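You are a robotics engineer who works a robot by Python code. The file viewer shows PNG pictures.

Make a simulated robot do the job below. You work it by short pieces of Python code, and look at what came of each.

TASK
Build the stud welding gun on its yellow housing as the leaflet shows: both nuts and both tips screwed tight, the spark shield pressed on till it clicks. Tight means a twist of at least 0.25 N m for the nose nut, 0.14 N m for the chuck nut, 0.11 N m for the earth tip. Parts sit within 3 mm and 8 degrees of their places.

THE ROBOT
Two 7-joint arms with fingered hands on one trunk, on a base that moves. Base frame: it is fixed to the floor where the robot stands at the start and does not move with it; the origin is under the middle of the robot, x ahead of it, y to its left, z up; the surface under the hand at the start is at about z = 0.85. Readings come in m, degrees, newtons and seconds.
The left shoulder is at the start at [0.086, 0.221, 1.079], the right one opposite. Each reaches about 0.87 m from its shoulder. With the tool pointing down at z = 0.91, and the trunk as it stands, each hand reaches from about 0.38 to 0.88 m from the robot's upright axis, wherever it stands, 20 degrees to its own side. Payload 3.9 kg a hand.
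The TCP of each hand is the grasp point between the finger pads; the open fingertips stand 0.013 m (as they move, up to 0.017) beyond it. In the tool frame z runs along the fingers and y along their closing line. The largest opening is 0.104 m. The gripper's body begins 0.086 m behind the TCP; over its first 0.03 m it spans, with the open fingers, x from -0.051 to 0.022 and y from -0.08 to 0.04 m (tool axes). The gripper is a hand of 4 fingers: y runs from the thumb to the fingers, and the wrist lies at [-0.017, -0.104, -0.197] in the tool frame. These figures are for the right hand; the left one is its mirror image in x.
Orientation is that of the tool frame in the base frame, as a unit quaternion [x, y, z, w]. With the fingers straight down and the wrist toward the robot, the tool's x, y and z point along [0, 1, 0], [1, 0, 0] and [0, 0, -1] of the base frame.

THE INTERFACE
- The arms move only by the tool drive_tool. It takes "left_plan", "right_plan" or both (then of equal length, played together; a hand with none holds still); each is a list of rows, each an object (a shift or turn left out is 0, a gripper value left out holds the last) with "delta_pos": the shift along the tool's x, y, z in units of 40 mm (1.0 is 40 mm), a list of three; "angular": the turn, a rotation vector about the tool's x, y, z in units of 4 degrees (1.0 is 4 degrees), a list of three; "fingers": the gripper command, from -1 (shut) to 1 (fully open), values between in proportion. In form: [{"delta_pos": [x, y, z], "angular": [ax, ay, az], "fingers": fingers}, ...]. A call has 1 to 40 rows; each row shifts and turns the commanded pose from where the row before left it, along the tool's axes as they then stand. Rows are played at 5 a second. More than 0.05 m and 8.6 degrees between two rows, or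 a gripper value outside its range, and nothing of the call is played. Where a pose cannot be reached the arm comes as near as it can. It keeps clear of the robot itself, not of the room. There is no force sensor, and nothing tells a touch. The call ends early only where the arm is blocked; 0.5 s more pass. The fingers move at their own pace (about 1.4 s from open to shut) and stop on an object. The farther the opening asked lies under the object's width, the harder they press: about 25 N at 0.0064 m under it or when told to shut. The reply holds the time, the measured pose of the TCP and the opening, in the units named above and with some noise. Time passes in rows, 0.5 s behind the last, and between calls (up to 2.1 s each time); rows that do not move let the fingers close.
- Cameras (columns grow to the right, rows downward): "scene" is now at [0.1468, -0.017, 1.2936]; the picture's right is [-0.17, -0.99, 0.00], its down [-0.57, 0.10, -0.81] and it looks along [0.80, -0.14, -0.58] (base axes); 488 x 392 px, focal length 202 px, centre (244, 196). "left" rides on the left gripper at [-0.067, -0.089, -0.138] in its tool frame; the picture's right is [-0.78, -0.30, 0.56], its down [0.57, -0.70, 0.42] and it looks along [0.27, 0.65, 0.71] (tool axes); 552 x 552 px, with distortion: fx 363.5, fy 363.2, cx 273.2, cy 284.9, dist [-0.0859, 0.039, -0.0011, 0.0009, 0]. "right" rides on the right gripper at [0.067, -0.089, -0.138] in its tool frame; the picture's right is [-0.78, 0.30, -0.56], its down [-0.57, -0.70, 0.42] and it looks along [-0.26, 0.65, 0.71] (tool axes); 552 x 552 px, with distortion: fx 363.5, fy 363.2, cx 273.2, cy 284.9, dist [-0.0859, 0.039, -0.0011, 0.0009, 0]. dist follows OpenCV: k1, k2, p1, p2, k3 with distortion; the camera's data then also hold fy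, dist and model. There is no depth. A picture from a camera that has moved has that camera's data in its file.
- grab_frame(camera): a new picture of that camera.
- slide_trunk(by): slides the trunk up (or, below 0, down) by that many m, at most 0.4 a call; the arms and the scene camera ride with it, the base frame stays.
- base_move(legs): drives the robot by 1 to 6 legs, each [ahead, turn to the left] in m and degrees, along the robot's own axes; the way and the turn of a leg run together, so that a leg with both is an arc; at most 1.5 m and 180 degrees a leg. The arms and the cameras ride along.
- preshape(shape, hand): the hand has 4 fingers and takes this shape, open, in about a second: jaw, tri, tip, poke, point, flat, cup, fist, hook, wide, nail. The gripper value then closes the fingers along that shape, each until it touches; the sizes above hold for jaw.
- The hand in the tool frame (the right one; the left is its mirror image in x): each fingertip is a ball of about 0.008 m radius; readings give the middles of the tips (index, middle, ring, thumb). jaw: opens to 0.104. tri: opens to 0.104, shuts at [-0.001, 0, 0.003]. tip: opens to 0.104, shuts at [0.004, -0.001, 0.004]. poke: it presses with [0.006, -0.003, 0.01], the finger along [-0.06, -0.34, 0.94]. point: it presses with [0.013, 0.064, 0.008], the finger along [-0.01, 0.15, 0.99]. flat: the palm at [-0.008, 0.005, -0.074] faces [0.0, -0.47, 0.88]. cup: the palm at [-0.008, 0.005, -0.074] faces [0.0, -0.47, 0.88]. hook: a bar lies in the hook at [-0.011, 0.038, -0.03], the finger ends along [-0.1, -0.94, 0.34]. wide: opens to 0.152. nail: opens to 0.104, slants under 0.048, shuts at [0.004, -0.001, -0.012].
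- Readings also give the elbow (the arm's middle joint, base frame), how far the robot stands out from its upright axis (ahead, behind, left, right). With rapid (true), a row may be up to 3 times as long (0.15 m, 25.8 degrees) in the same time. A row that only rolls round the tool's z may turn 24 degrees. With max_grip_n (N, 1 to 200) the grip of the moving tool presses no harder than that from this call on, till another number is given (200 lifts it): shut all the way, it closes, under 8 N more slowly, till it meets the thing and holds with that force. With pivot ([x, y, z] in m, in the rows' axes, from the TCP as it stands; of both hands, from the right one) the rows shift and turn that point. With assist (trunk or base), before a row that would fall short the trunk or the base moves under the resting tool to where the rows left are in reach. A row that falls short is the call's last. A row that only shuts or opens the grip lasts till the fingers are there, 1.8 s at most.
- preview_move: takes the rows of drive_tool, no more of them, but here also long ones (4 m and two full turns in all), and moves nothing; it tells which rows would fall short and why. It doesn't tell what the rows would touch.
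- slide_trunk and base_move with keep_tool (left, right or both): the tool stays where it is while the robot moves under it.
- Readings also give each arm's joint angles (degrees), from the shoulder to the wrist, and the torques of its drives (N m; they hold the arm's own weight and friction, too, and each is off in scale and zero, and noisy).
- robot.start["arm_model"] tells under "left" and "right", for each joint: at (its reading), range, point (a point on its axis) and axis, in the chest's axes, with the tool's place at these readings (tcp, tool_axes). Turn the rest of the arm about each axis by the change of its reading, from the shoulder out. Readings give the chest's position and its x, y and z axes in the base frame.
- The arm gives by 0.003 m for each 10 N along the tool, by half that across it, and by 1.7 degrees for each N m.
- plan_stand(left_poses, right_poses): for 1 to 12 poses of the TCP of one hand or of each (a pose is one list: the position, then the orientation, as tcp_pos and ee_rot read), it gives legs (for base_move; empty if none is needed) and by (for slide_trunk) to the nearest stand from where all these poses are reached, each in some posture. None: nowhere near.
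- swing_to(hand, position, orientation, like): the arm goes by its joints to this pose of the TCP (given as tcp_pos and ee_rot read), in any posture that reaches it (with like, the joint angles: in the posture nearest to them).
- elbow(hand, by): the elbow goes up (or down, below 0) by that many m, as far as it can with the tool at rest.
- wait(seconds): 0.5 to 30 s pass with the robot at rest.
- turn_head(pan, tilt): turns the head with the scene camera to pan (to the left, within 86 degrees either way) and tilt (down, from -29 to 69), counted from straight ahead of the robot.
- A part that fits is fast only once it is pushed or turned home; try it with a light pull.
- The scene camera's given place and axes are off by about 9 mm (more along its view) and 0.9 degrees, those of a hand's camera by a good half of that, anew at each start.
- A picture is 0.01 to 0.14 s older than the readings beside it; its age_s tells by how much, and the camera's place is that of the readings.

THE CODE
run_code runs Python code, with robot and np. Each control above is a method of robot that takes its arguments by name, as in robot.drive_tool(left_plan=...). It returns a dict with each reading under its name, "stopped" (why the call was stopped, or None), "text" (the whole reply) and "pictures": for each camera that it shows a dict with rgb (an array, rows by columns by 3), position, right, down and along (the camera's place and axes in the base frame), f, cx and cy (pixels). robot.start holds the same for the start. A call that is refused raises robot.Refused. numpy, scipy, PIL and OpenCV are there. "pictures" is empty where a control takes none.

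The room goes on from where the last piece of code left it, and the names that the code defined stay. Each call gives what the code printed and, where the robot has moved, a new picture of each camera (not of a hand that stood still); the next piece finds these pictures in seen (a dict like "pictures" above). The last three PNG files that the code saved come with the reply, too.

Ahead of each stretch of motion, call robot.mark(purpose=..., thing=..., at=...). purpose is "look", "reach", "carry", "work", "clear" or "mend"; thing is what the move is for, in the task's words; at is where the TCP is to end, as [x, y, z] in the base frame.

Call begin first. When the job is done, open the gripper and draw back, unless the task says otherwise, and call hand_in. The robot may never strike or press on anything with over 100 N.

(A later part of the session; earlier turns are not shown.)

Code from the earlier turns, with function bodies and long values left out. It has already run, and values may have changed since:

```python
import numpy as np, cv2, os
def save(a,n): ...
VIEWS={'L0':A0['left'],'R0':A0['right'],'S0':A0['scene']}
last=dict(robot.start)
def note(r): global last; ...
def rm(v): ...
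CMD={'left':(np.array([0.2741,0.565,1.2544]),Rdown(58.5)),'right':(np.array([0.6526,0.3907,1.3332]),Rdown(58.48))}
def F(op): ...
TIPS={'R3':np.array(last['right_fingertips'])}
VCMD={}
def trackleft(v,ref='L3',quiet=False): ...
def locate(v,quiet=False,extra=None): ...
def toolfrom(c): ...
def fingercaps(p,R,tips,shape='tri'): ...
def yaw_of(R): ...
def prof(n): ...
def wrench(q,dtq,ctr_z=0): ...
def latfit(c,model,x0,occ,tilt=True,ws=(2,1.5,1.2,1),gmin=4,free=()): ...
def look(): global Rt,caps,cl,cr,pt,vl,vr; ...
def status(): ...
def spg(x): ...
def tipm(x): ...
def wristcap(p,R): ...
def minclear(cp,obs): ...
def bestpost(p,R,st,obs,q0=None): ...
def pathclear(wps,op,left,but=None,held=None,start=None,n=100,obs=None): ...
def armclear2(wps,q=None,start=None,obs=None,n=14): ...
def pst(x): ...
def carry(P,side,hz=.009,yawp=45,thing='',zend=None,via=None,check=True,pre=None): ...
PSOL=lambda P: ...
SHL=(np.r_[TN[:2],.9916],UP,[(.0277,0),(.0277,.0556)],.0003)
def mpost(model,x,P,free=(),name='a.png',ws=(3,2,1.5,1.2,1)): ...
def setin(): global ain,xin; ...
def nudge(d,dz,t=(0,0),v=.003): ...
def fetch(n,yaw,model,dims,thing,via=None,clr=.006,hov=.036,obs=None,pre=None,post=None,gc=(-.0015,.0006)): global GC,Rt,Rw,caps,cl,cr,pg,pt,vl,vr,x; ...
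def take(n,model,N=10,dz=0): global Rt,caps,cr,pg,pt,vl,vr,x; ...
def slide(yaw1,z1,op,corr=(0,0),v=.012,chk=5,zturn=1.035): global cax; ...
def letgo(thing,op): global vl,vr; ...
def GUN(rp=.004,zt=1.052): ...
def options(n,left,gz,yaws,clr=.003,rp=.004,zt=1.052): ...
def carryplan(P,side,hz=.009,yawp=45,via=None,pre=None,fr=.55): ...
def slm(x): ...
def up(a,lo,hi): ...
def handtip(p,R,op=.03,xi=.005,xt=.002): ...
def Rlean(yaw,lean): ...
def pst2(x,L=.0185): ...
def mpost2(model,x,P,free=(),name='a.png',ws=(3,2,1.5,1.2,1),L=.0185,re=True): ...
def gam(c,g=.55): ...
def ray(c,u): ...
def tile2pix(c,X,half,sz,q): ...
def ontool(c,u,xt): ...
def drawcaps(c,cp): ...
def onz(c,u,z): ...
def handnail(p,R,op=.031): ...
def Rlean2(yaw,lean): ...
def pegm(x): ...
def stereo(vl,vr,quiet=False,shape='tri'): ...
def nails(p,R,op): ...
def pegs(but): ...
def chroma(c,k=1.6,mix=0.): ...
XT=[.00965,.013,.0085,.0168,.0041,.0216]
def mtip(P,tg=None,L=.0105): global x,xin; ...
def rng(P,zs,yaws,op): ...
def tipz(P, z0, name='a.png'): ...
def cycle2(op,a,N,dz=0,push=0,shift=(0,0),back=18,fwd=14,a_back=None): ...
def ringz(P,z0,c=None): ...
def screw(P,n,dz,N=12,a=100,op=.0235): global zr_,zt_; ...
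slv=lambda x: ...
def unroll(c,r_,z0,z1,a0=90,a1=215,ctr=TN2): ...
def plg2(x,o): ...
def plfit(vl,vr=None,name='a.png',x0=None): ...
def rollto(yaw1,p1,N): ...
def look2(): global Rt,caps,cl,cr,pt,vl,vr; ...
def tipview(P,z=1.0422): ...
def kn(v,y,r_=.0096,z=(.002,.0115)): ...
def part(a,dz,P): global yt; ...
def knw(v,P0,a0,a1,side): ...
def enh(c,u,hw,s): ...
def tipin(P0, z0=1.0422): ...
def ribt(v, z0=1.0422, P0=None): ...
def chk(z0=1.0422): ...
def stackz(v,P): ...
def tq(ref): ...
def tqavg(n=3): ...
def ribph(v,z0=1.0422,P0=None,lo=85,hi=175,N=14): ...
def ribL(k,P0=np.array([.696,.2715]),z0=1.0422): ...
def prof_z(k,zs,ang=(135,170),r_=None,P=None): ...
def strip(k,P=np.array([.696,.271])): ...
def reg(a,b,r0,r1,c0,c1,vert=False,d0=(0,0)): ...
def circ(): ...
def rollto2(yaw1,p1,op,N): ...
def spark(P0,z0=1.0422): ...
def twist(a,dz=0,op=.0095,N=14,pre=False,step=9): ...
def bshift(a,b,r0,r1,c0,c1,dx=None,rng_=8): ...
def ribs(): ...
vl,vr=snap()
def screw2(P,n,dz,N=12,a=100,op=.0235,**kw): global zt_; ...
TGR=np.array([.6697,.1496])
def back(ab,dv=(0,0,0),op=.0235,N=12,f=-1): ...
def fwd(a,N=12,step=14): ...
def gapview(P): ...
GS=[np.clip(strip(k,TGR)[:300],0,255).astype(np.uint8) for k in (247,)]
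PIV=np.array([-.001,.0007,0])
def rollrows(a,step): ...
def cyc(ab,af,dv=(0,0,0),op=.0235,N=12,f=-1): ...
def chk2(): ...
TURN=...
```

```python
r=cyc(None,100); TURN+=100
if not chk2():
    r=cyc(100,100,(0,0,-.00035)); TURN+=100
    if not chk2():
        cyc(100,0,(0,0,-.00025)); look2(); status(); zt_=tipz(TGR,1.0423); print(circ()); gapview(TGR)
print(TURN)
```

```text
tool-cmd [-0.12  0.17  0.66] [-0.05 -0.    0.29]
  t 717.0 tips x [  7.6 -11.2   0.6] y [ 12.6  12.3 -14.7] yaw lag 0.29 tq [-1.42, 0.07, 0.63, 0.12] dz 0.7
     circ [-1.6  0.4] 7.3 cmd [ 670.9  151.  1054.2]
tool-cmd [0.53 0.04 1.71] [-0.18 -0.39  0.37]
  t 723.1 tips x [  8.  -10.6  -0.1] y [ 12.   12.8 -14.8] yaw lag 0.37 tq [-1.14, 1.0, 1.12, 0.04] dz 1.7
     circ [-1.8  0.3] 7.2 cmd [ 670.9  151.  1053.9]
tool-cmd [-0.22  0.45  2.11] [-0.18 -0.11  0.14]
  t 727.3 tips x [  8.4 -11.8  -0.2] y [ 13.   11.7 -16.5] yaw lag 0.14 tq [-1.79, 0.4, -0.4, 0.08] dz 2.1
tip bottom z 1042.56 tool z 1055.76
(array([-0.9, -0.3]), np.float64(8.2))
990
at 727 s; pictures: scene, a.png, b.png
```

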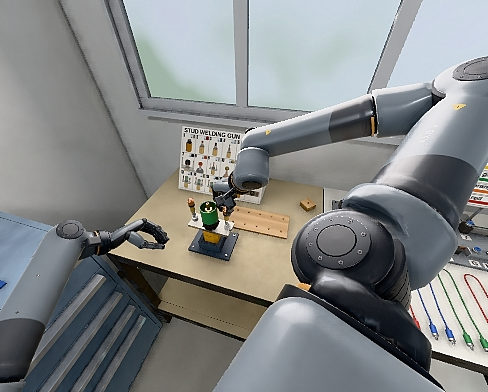

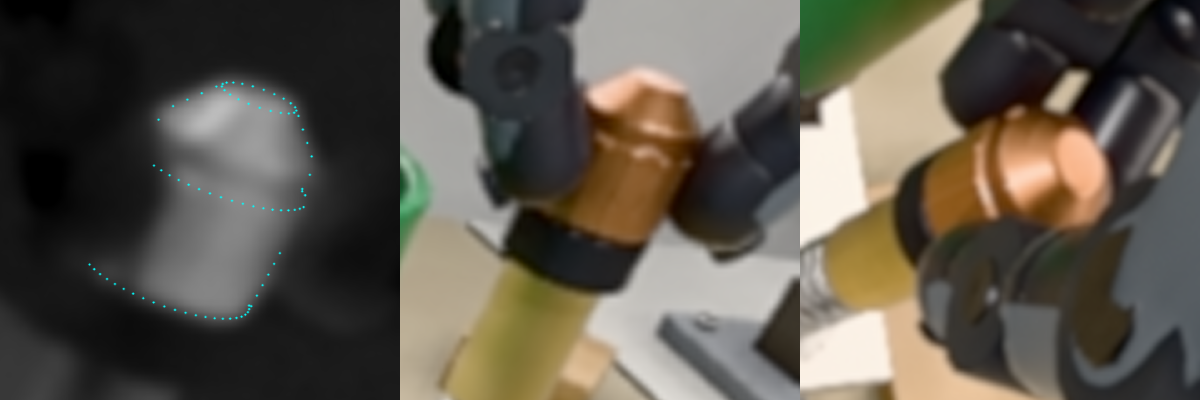

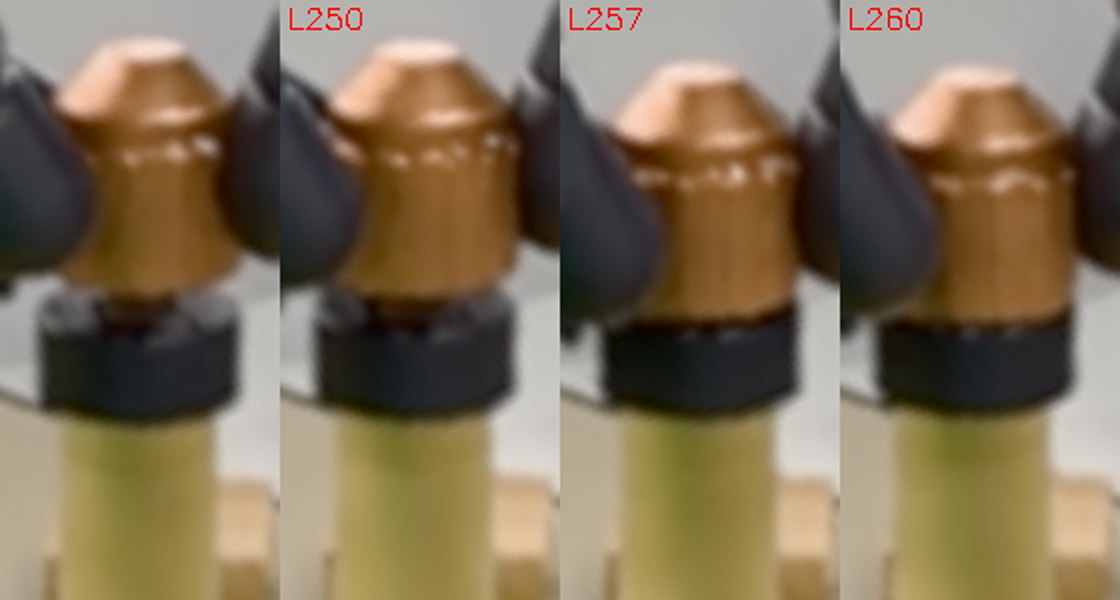

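```python
RS=[]; PLn=TGR.copy(); ZT=1.0424; ribs()
def feel(steps,N=12):
    global TURN
    for a in steps:
        T0=np.array(last['right_fingertips'])*1e3
        r=cyc(None,a,N=N); TURN+=a; bad=chk2(); ribs()
        T=np.array(last['right_fingertips'])*1e3
        if bad or T[3,0]<-1.8 or last['right_joint torques'][6]>.2 or T[0,1]<T0[0,1]-1.8: print('resistance at',TURN); return True
    print(TURN); return False
feel([45,18,18,18])
```

```text
circ (array([-0.9, -0.3]), np.float64(8.2)) tip in tool [-1.2  1.2 13.3]
tool-cmd [-0.32  0.56  1.54] [-0.18 -0.46  0.39]
  t 729.6 tips x [  8.3 -11.8  -0.7] y [ 12.   11.7 -15.4] yaw lag 0.39 tq [-0.28, 0.65, 0.14, 0.06] dz 1.5
     circ [-1.6  0.1] 7.5 cmd [ 669.8  150.9 1053.6]
circ (array([-1.6,  0.1]), np.float64(7.5)) tip in tool [-1.2  1.  12.7]
tool-cmd [-0.4   0.09  1.6 ] [-0.14 -0.32  0.36]
  t 730.6 tips x [  8.3 -11.8   0.7] y [ 12.   11.7 -14.5] yaw lag 0.36 tq [-1.0, 0.63, 0.46, -0.01] dz 1.6
     circ [-1.6  0.5] 7.2 cmd [ 670.1  151.  1053.6]
circ (array([-1.6,  0.5]), np.float64(7.2)) tip in tool [-1.   1.  12.8]
tool-cmd [-0.25  0.31  1.68] [-0.28 -0.24  0.13]
  t 731.6 tips x [  8.3 -11.8   0.7] y [ 12.   11.7 -14.5] yaw lag 0.13 tq [-1.0, 0.67, 0.37, 0.07] dz 1.7
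     circ [-1.6  0.5] 7.2 cmd [ 670.5  151.1 1053.6]
circ (array([-1.6,  0.5]), np.float64(7.2)) tip in tool [-1.   0.8 12.9]
tool-cmd [-0.75 -0.32  1.25] [-0.35 -0.23  0.19]
  t 732.7 tips x [  8.3 -11.8   0.7] y [ 12.   11.7 -14.5] yaw lag 0.19 tq [-1.09, 0.74, 0.75, 0.1] dz 1.2
     circ [-1.6  0.5] 7.2 cmd [ 670.9  151.  1053.6]
circ (array([-1.6,  0.5]), np.float64(7.2)) tip in tool [-0.6  0.7 12.4]
1089
at 733 s; pictures: scene, right, b.png, a.png
```

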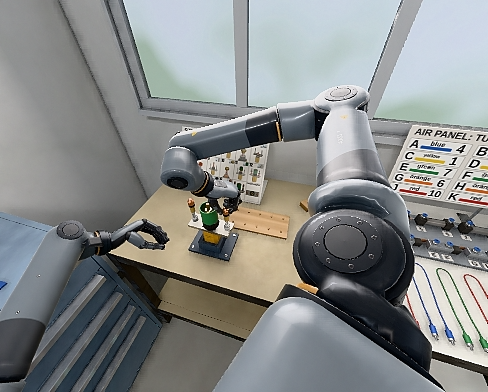

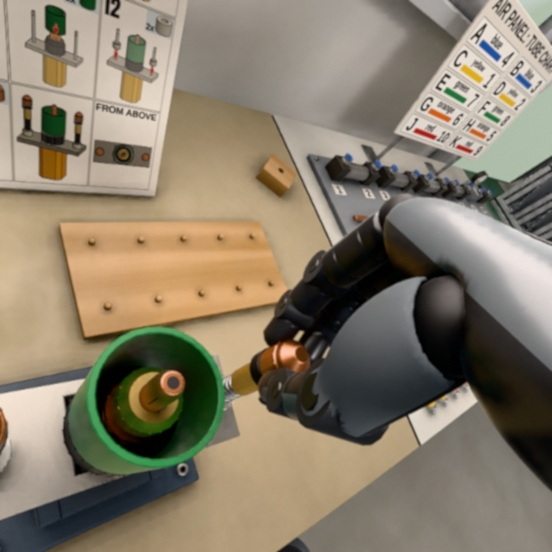

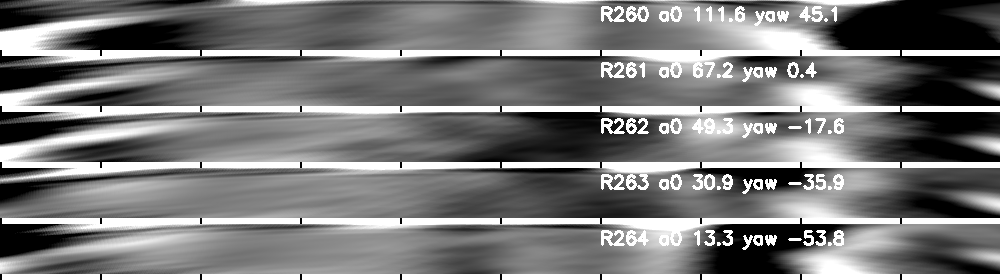

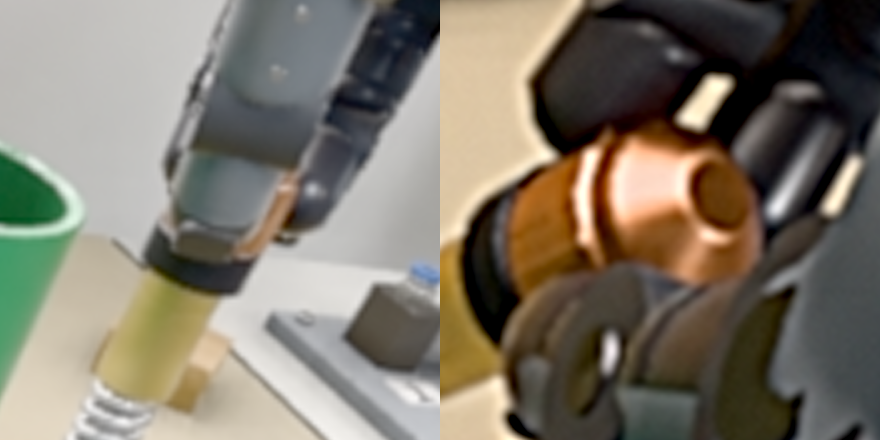

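```python
cyc(99,0,(0,0,-.0004)); look2(); status(); zt_=tipz(TGR,1.0422); print(circ()); gapview(TGR); GIM=cv2.resize(np.hstack(GS[-7:]),None,fx=2,fy=2,interpolation=cv2.INTER_CUBIC)
RS=[]; ZT=1.0421; ribs()
if circ()[1]>6.4: feel([20,20,20,20,20])
save(GIM,'c.png')
```

```text
tool-cmd [-1.27  0.54  1.99] [-0.1  -0.14  0.26]
  t 737.6 tips x [  8.  -10.6  -0.1] y [ 13.4  13.6 -13.6] yaw lag 0.26 tq [-3.3, 0.12, -0.23, -0.06] dz 2.0
tip bottom z 1042.24 tool z 1055.24
(array([-1.4,  1.5]), np.float64(7.2))
circ (array([-1.4,  1.5]), np.float64(7.2)) tip in tool [-2.   1.8 13.1]
tool-cmd [-0.88  0.82  1.52] [ 0.21 -0.45  0.38]
  t 738.7 tips x [  8.6 -10.6  -1.6] y [ 12.4  13.6 -14.4] yaw lag 0.38 tq [-2.68, -0.24, 0.39, 0.02] dz 1.5
     circ [-1.8  1. ] 7.4 cmd [ 669.4  150.5 1053.2]
circ (array([-1.8,  1. ]), np.float64(7.4)) tip in tool [-1.9  1.4 12.6]
tool-cmd [-0.13  0.65  2.22] [ 0.08 -0.32  0.34]
  t 739.7 tips x [  8.6 -10.6  -0.5] y [ 12.4  13.6 -14.5] yaw lag 0.34 tq [-1.36, 0.17, 0.54, -0.01] dz 2.2
     circ [-1.8  0.9] 7.5 cmd [ 669.7  150.8 1053.2]
circ (array([-1.8,  0.9]), np.float64(7.5)) tip in tool [-2.   2.  13.2]
tool-cmd [-0.16  0.43  1.74] [-0.26 -0.16  0.4 ]
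  t 740.6 tips x [  8.6 -10.6  -0.5] y [ 12.4  13.6 -14.5] yaw lag 0.40 tq [-1.11, 0.59, 0.95, -0.01] dz 1.7
     circ [-1.8  0.9] 7.5 cmd [ 670.1  151.  1053.2]
circ (array([-1.8,  0.9]), np.float64(7.5)) tip in tool [-1.5  1.4 12.8]
tool-cmd [0.29 0.63 1.98] [-0.12 -0.02  0.3 ]
  t 741.5 tips x [  8.6 -11.1  -0.5] y [ 12.4  13.  -14.5] yaw lag 0.30 tq [-1.03, 0.92, 1.08, 0.02] dz 2.0
     circ [-1.6  0.9] 7.4 cmd [ 670.5  151.1 1053.2]
circ (array([-1.6,  0.9]), np.float64(7.4)) tip in tool [-2.6  0.6 13.1]
tool-cmd [0.76 0.25 1.48] [-0.13 -0.22  0.45]
  t 742.5 tips x [  8.6 -11.1  -1.2] y [ 12.4  13.  -14.8] yaw lag 0.45 tq [-0.84, 0.95, 1.28, 0.07] dz 1.5
     circ [-1.6  0.7] 7.5 cmd [ 670.9  151.  1053.2]
circ (array([-1.6,  0.7]), np.float64(7.5)) tip in tool [-1.9  1.1 12.7]
1189
at 743 s; pictures: scene, b.png, a.png, c.png
```

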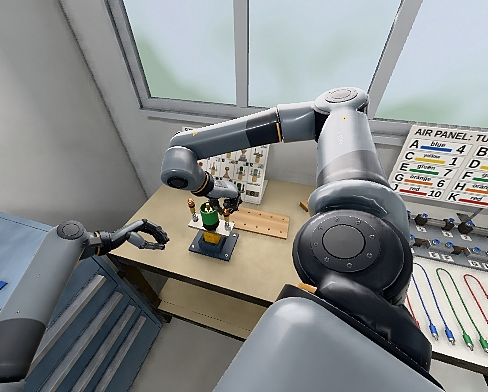

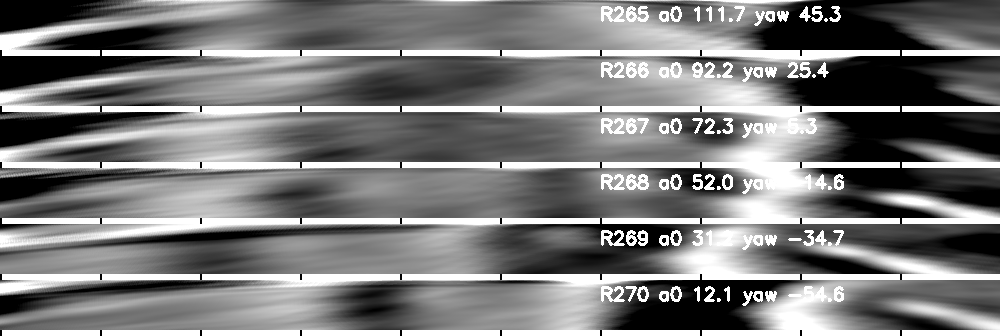

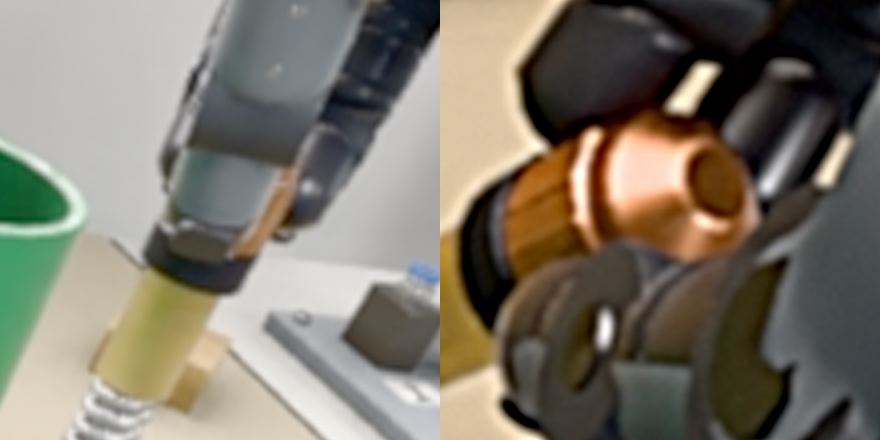

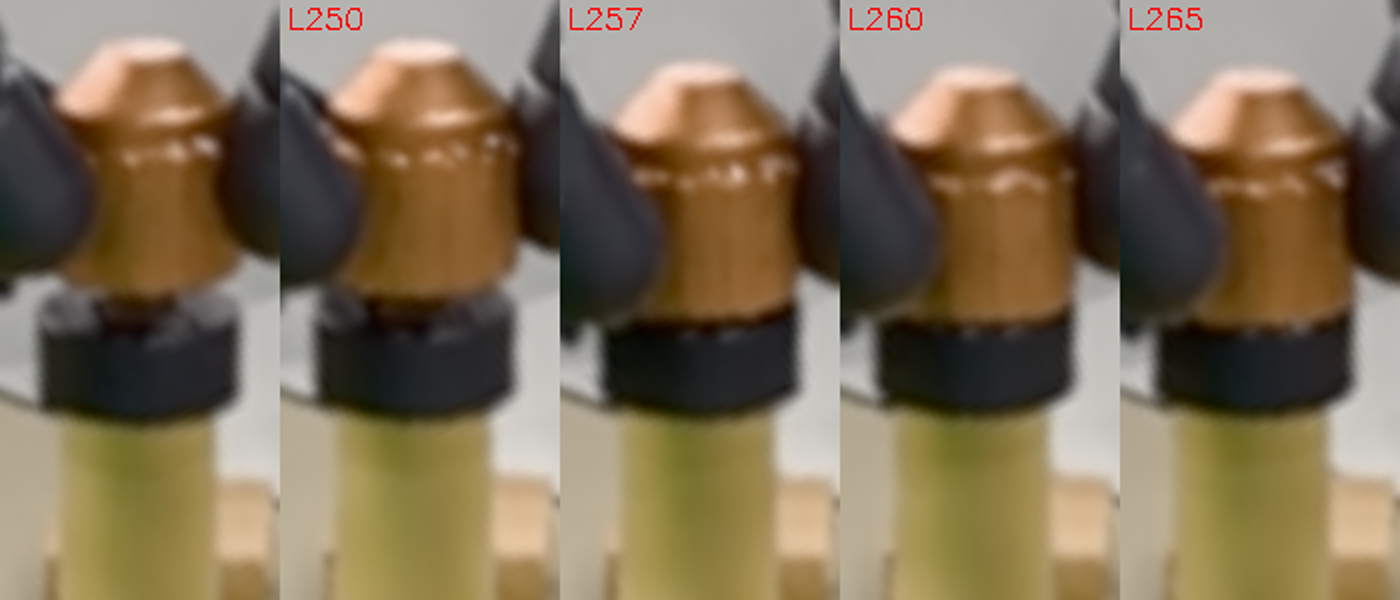

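```python
def rc(k):
    c=VIEWS['R%d'%k]; im=enh(gam(c,.7),np.array([277,362]),24,9); cv2.putText(im,'%d yaw %.0f'%(k,yaw_of(VCMD['R%d'%k][1])),(3,20),0,.7,(255,255,255),2); return im
save(np.vstack([np.hstack([rc(k) for k in (261,262,263,264)]),np.hstack([rc(k) for k in (267,268,269,270)])]),'a.png')
```

```text
at 743 s; pictures: a.png
```

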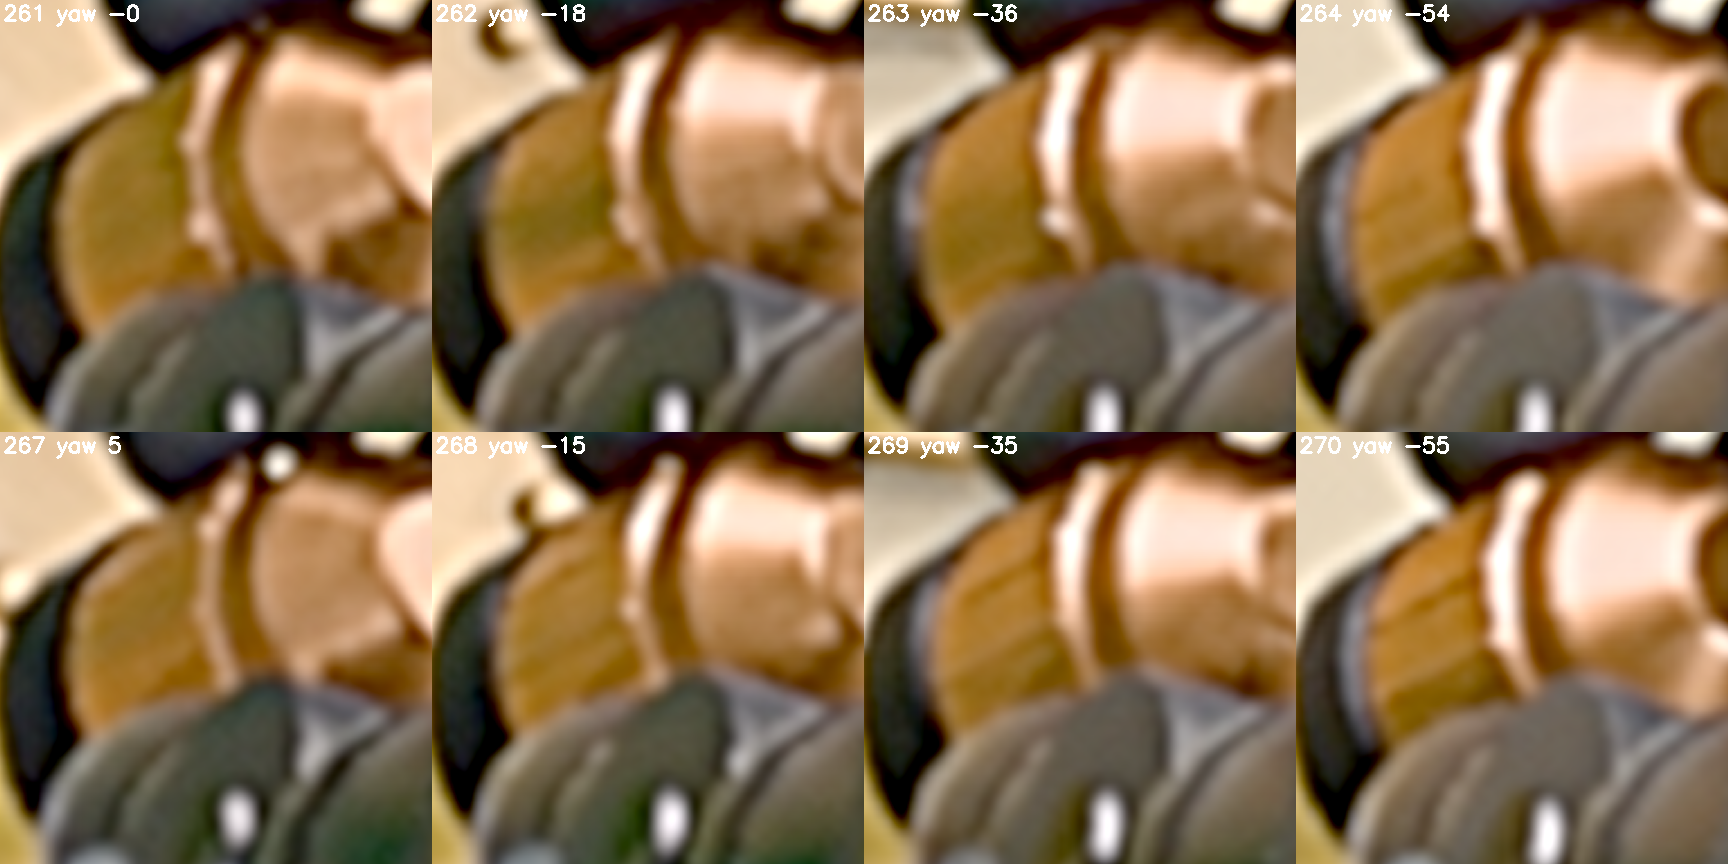

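```python
print(robot.preview_move(right_plan=[{'angular':[0,0,2.]}]*3,pivot=PIV.tolist())['text'][:200]); print(last['right_joint angles'],last["right joints allow a turn about the tool's z of"])
tqA=tqavg(1); vA=int(vr[1:])
cyc(None,8); TURN+=8; tqB=tqavg(1); chk2(); wrench(last['right_joint angles'],tqB-tqA)
save(np.hstack([rc(k) for k in (269,270,int(vr[1:]))]),'a.png')
```

```text
every row is in reach
right fingertips at the last pose, as now bent (base frame): [[0.68, 0.142, 1.051], [0.662, 0.137, 1.051], [0.639, 0.151, 1.119], [0.666, 0.165, 1.052]]
[72.3, 88.5, -80.3, 110.0, -102.9, 106.9, -31.1] [230.0, -110.0]
tq [11.12  6.02  7.17 -0.84  0.93  1.26  0.06] j7 [0.07 0.05] tips [[8.6, 12.4, 4.1], [-11.1, 13.0, 4.1], [-0.9, -14.4, 3.2]]
tq [10.98  5.96  6.9  -0.7   1.16  1.18  0.06] j7 [0.09 0.04] tips [[8.6, 12.4, 4.1], [-11.1, 13.0, 4.1], [-0.6, -14.0, 2.9]]
tool-cmd [-0.04  1.    2.21] [-0.26 -0.33  0.19]
  t 744.3 tips x [  8.6 -11.1  -0.6] y [ 12.4  13.  -14. ] yaw lag 0.19 tq [-0.61, 1.11, 1.15, 0.04] dz 2.2
     circ [-1.6  1.2] 7.2 cmd [ 671.1  150.9 1053.2]
axis.z [-0.29  0.91 -0.16 -0.96  0.26  0.26  0.8 ] wrench [-0.54 -0.35  0.53  0.01 -0.01  0.05] sd [0.82 0.84 1.25 0.1  0.09 0.09]
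at 744 s; pictures: scene, right, a.png
```

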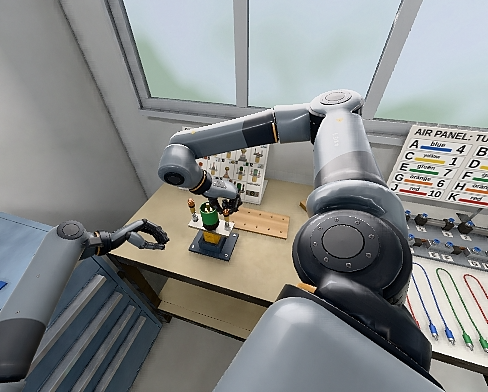

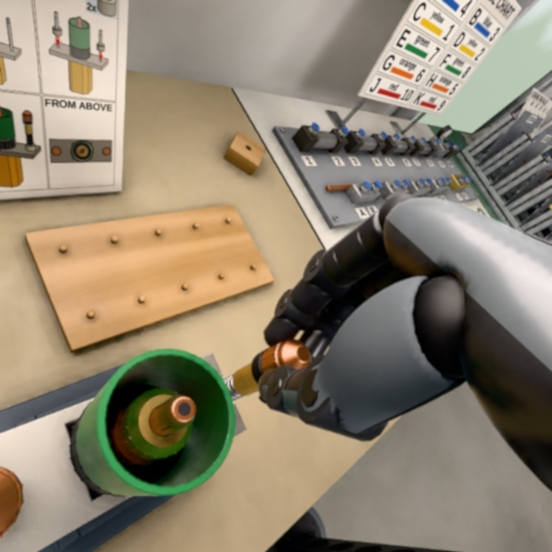

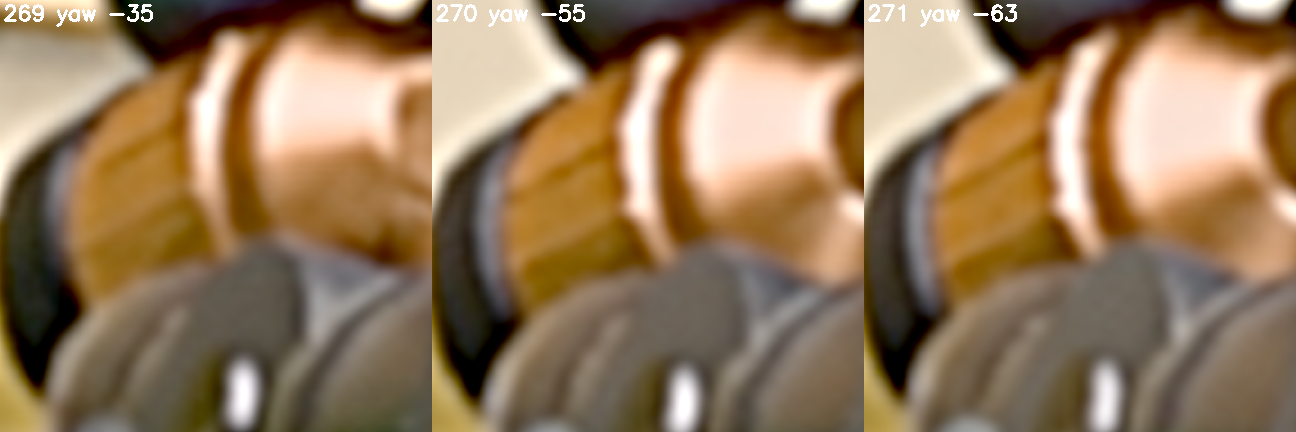

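```python
cyc(108,0,(0,0,-.0005)); look2(); status(); zt_=tipz(TGR,1.0419); print(circ()); gapview(TGR); GIM=cv2.resize(np.hstack(GS[-7:]),None,fx=2,fy=2,interpolation=cv2.INTER_CUBIC)
RS=[]; ZT=1.0418; ribs(); k0=int(vr[1:])
if circ()[1]>6.4: feel([20,20,20,20,20])
save(GIM,'c.png'); save(np.hstack([cv2.resize(rc(k),(320,320)) for k in range(k0,int(vr[1:])+1)]),'b.png')
```

```text
tool-cmd [-0.53 -0.56  1.34] [ 0.01 -0.31  0.26]
  t 748.6 tips x [  8.1 -11.1   0.2] y [ 13.1  13.  -15.4] yaw lag 0.26 tq [-1.26, 0.58, -0.75, 0.16] dz 1.3
tip bottom z 1042.09 tool z 1054.09
(array([-1.4,  0.4]), np.float64(7.9))
circ (array([-1.4,  0.4]), np.float64(7.9)) tip in tool [-0.9  1.7 12.2]
tool-cmd [-1.17  0.74  1.43] [ 0.21 -0.56  0.22]
  t 749.7 tips x [  7.8 -11.1  -2.3] y [ 12.1  13.  -14. ] yaw lag 0.22 tq [-2.18, 0.24, -0.13, 0.13] dz 1.4
     circ [-2.2  1. ] 7.0 cmd [ 669.4  150.5 1052.7]
circ (array([-2.2,  1. ]), np.float64(7.0)) tip in tool [-2.3  1.6 12.3]
resistance at 1217
at 750 s; pictures: scene, right, a.png, c.png, b.png
```

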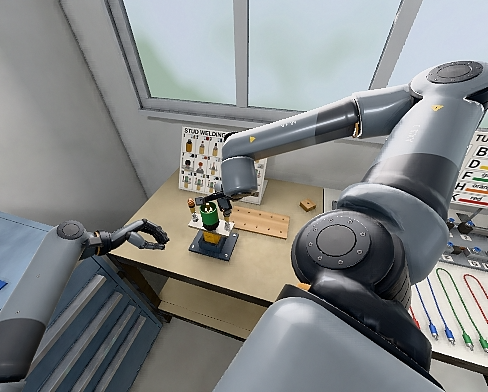

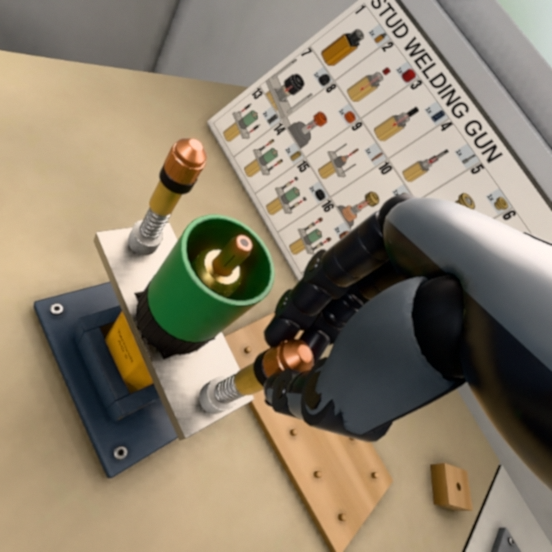

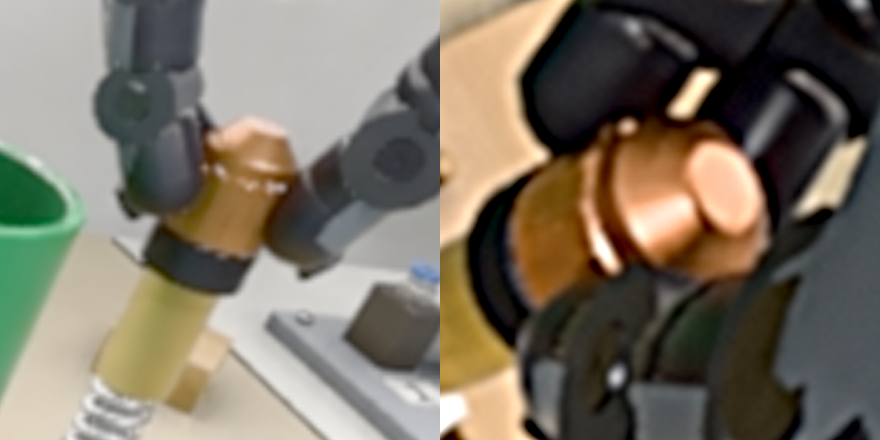

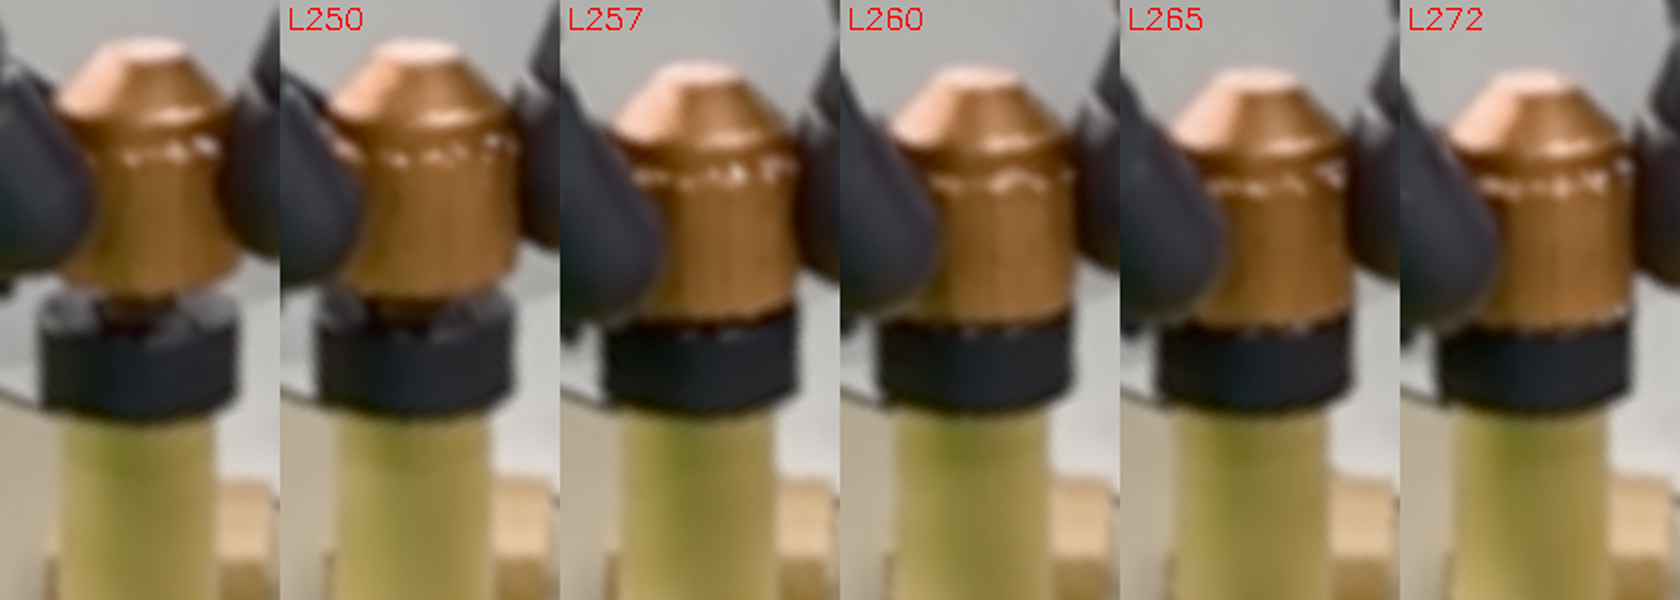

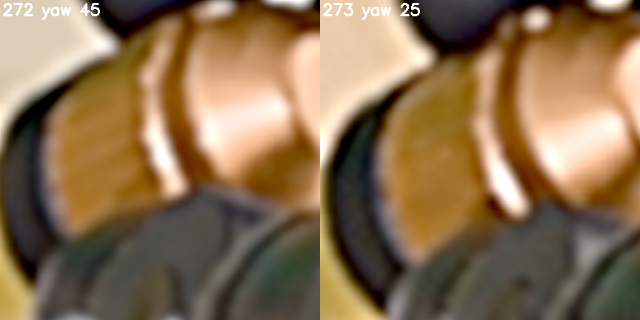

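```python
def sparkk(k,P0,z0=1.042,ctr=None):
    c1=trackleft('L%d'%k,quiet=True); c2=locate('R%d'%k,quiet=True); p_,R_=toolfrom(c2); cp=fingercaps(p_,R_,TIPS['R%d'%k],'tri')
    a,l1,i2=latfit(chroma(c1),tipm,np.r_[P0,z0,0,0,XT],([SHL],cp),ws=(3,2,1.5,1.2,1),tilt=False)
    d=c1['position'][:2]-a[:2]; ac=round(np.degrees(np.arctan2(d[1],d[0])),-1); a0=ac-60
    u=unroll(c1,.0096,a[2]+.0005,a[2]+.0165,a0,a0+130,ctr=a[:2]).mean(2)[:80,:1290]; un=u/(cv2.GaussianBlur(u,(0,0),sigmaX=90,sigmaY=1)+3)
    im=np.ascontiguousarray(np.clip(128+(un-.97)*700,0,255).astype(np.uint8)); cv2.putText(im,'L%d yaw %.0f a0 %d'%(k,yaw_of(R_),a0),(3,70),0,.6,255,2)
    bar=np.full((6,1290),255,np.uint8); bar[:,::100]=0; bar[:,1::100]=0; return np.vstack([im,bar])
def sparks(ks_,P0,name='b.png'): save(np.dstack([np.vstack([sparkk(k,P0) for k in ks_])]*3),name)
sparks([260,261,265,266,267,272,273],TGR)
```

```text
at 750 s; pictures: b.png
```

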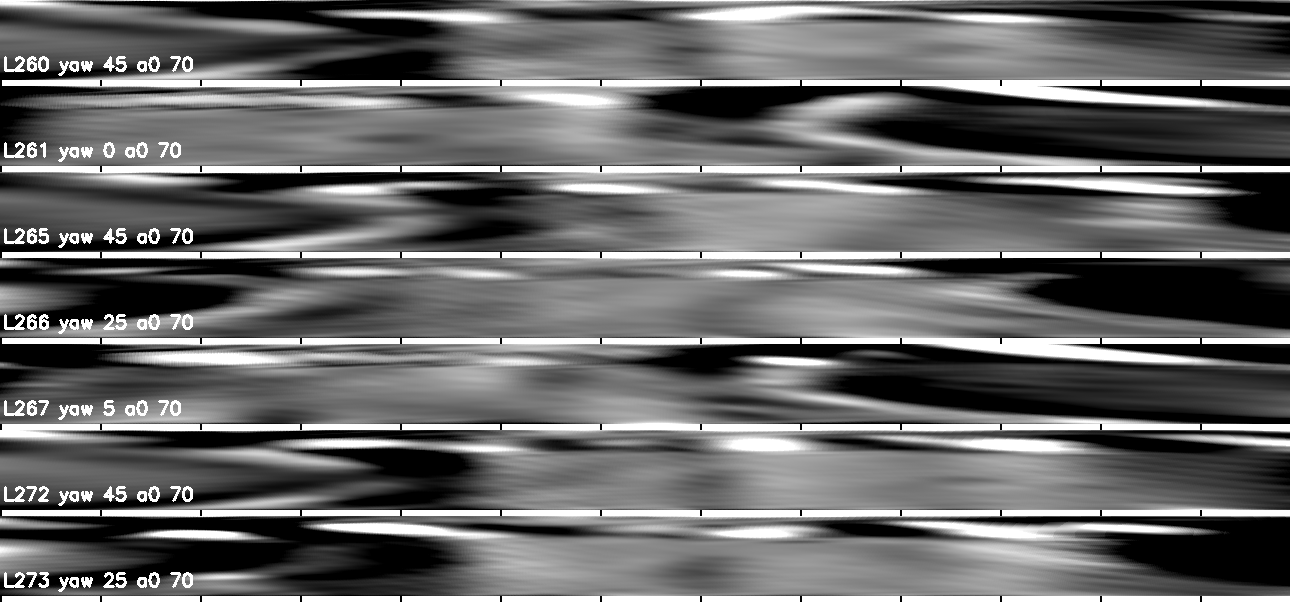

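```python
tqA=tqavg(2)
cyc(None,6); TURN+=6; tqB=tqavg(2); chk2(); wrench(last['right_joint angles'],tqB-tqA)
k=int(vr[1:]); sparks([272,273,k],TGR); save(np.hstack([enh(gam(VIEWS['R%d'%j],.7),np.array([290,362]),44,5) for j in (272,273,k)]),'a.png')
```

```text
tq [ 7.59  6.16  7.61 -1.93  0.23 -0.2   0.14] j7 [0.13 0.11 0.17] tips [[7.8, 12.1, 3.7], [-11.1, 13.0, 4.1], [-2.0, -14.1, 3.1]]
tq [ 7.46  5.74  7.34 -1.71  0.23 -0.01  0.13] j7 [0.09 0.17 0.14] tips [[7.8, 12.1, 3.7], [-11.0, 13.5, 3.7], [-1.3, -14.2, 3.0]]
tool-cmd [-1.26  0.69  1.34] [ 0.11 -0.46  0.65]
  t 752.6 tips x [  7.8 -11.3  -1.3] y [ 12.1  13.2 -14.2] yaw lag 0.65 tq [-1.7, 0.22, -0.1, 0.14] dz 1.3
     circ [-2.4  0.9] 7.2 cmd [ 669.5  150.6 1052.7]
axis.z [-0.29  0.86 -0.34 -0.93  0.35  0.6   0.8 ] wrench [-0.38 -0.47  0.35 -0.01 -0.01  0.03] sd [0.82 0.97 1.72 0.1  0.1  0.08]
at 753 s; pictures: scene, right, b.png, a.png
```

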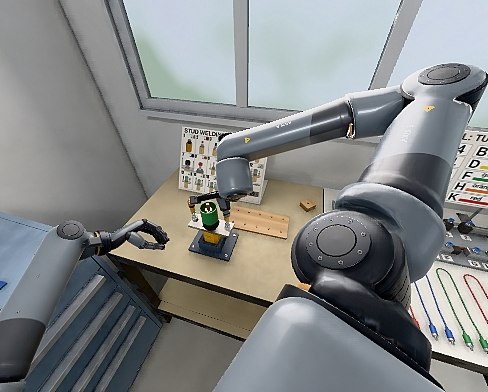

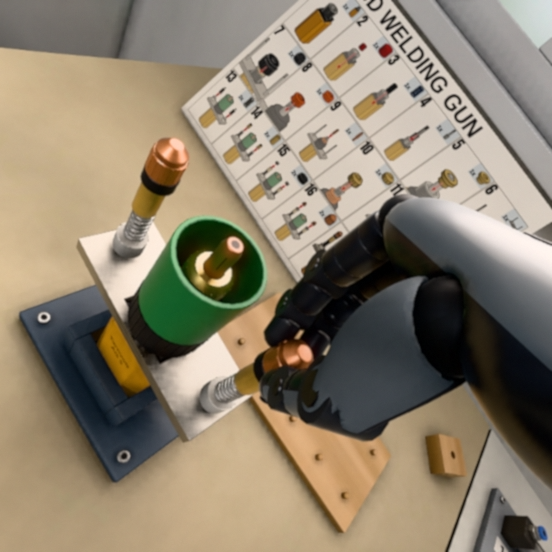

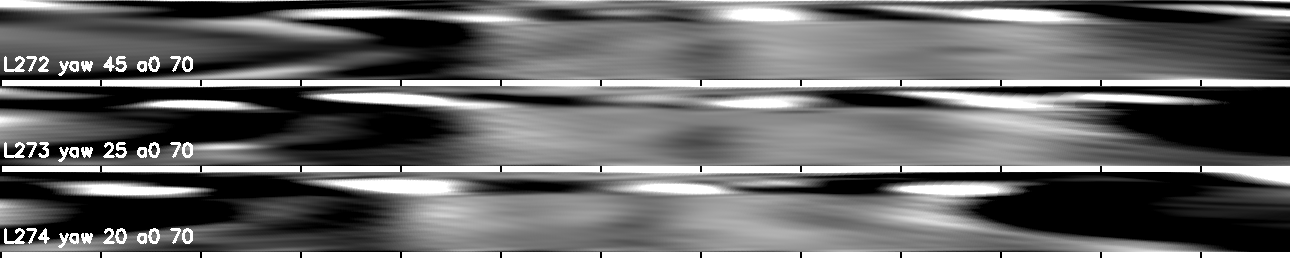

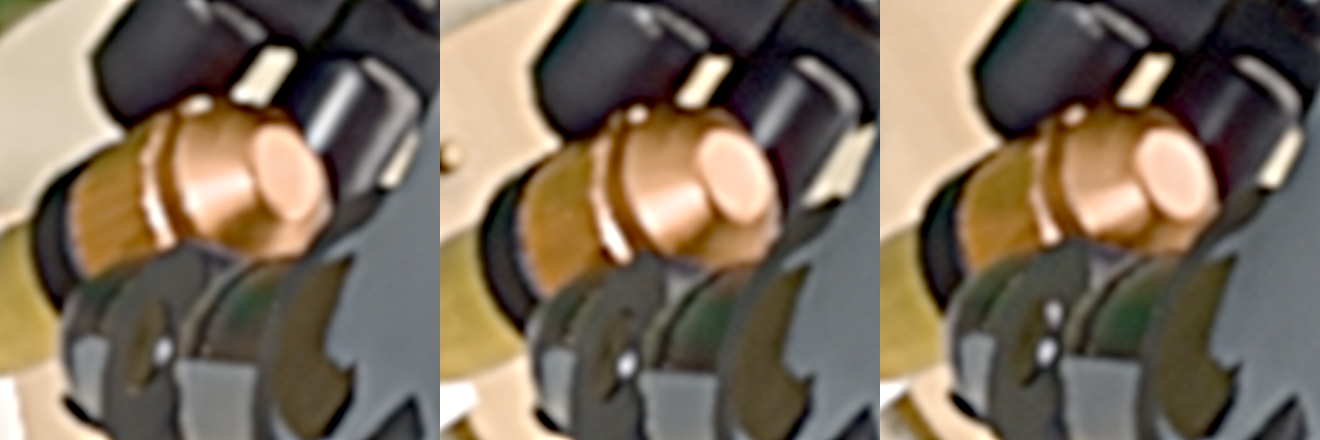

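```python
def step(a,N=12,n=1):
    global TURN
    cyc(None,a,N=N); TURN+=a; t=tqavg(n); chk2(); return t
k0=int(vr[1:])
for a in (12,12):
    t=step(a)
    T=np.array(last['right_fingertips'])*1e3
    if t[6]>.21 or T[3,0]<-2.6 or circ()[1]<6.3: break
k=int(vr[1:]); sparks(range(k0,k+1),TGR); save(np.hstack([enh(gam(VIEWS['R%d'%j],.7),np.array([290,362]),44,5) for j in range(k0,k+1)]),'a.png')
```

```text
tq [ 8.18  7.66  7.42 -2.46 -0.36  0.54  0.15] j7 [0.15 0.14] tips [[7.8, 12.1, 3.7], [-11.3, 13.2, 3.6], [-1.3, -14.2, 3.0]]
tool-cmd [-0.94  0.84  1.22] [ 0.07 -0.35  0.55]
  t 754.3 tips x [  7.8 -11.3  -1.3] y [ 12.1  13.2 -14.2] yaw lag 0.55 tq [-2.69, -0.36, 0.56, 0.14] dz 1.2
     circ [-2.4  0.9] 7.2 cmd [ 669.7  150.8 1052.7]
tq [ 8.56  6.9   6.78 -1.9   0.16  1.35  0.04] j7 [0.05 0.04] tips [[8.7, 9.6, 2.8], [-11.3, 13.2, 3.6], [2.5, -13.4, 3.3]]
tool-cmd [-0.41  2.1   1.33] [ 0.11 -0.26  0.49]
  t 755.7 tips x [  8.7 -11.3   2.5] y [  9.6  13.2 -13.4] yaw lag 0.49 tq [-1.64, 0.11, 1.36, 0.04] dz 1.3
     circ [-3.3  0.5] 7.0 cmd [ 669.9  150.9 1052.7]
at 756 s; pictures: scene, right, b.png, a.png
```

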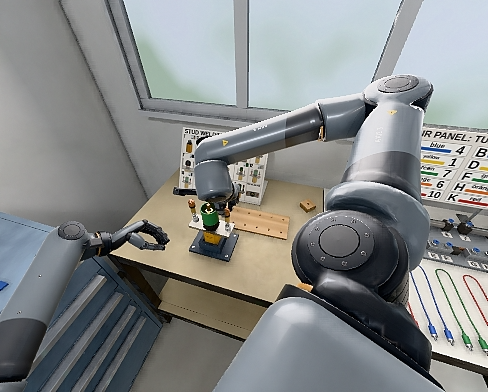

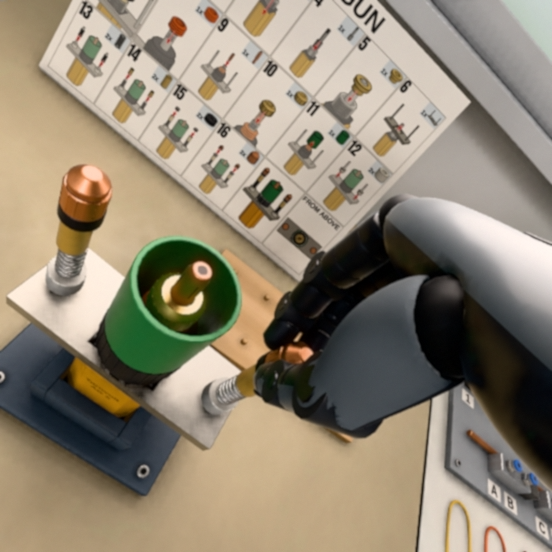

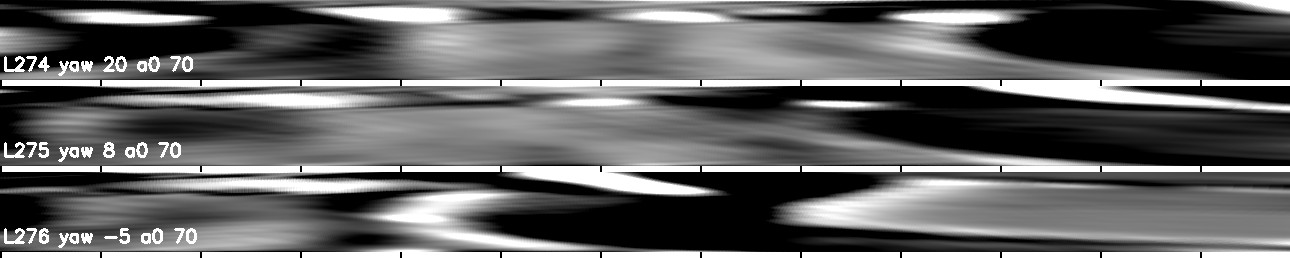

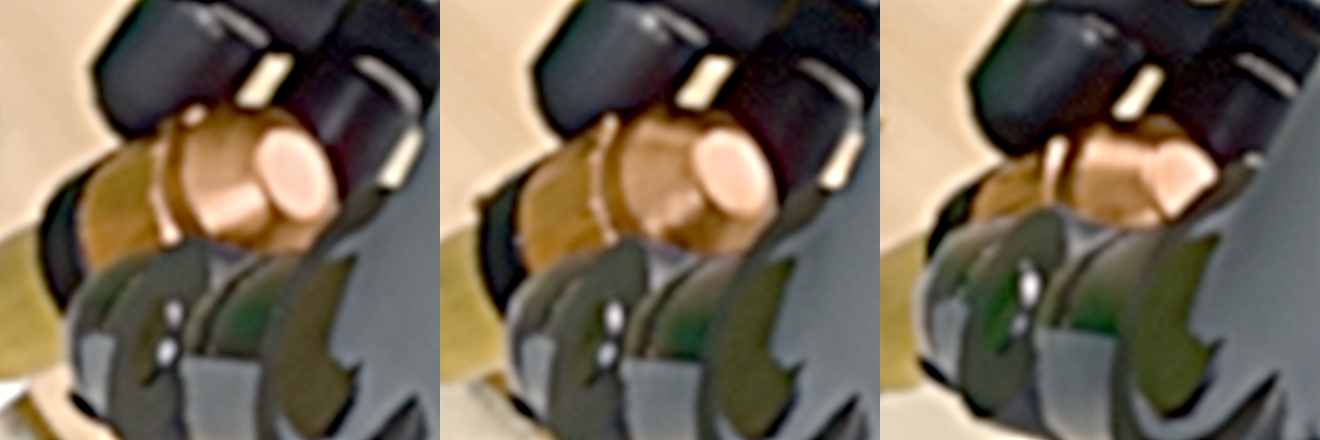

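```python
fr=[robot.grab_frame(camera='left') for _ in range(10)]; print(fr[0]['text'],{k:v for k,v in fr[0]['pictures']['left'].items() if k not in('rgb',)}); print([f['pictures']['left'].get('age_s') for f in fr])
A=np.array([f['pictures']['left']['rgb'].astype(np.float32) for f in fr]); sd=A.std(0).mean(2)
fr2=[robot.grab_frame(camera='right') for _ in range(10)]; B=np.array([f['pictures']['right']['rgb'].astype(np.float32) for f in fr2]); sd2=B.std(0).mean(2)
a=np.dstack([np.clip(sd*25,0,255).astype(np.uint8)]*3)[100:300,260:500]; b=np.dstack([np.clip(sd2*25,0,255).astype(np.uint8)]*3)[260:460,120:360]
save(cv2.resize(np.vstack([np.hstack([a,b]),np.hstack([A.mean(0).astype(np.uint8)[100:300,260:500],B.mean(0).astype(np.uint8)[260:460,120:360]])]),None,fx=3,fy=3,interpolation=cv2.INTER_CUBIC),'a.png')
```

```text
taken {'position': array([0.4719, 0.3873, 1.1313]), 'right': array([-0.3094, -0.9356,  0.1698]), 'down': array([-0.6552,  0.0803, -0.7512]), 'along': array([ 0.6892, -0.3437, -0.6379]), 'f': 363.5, 'cx': 273.2, 'cy': 284.9, 'fy': 363.2, 'dist': array([-0.0859,  0.039 , -0.0011,  0.0009,  0.    ]), 'model': 'radial', 'age_s': 0.04}
[0.04, 0.04, 0.04, 0.04, 0.04, 0.04, 0.04, 0.04, 0.04, 0.04]
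at 756 s; pictures: a.png
```

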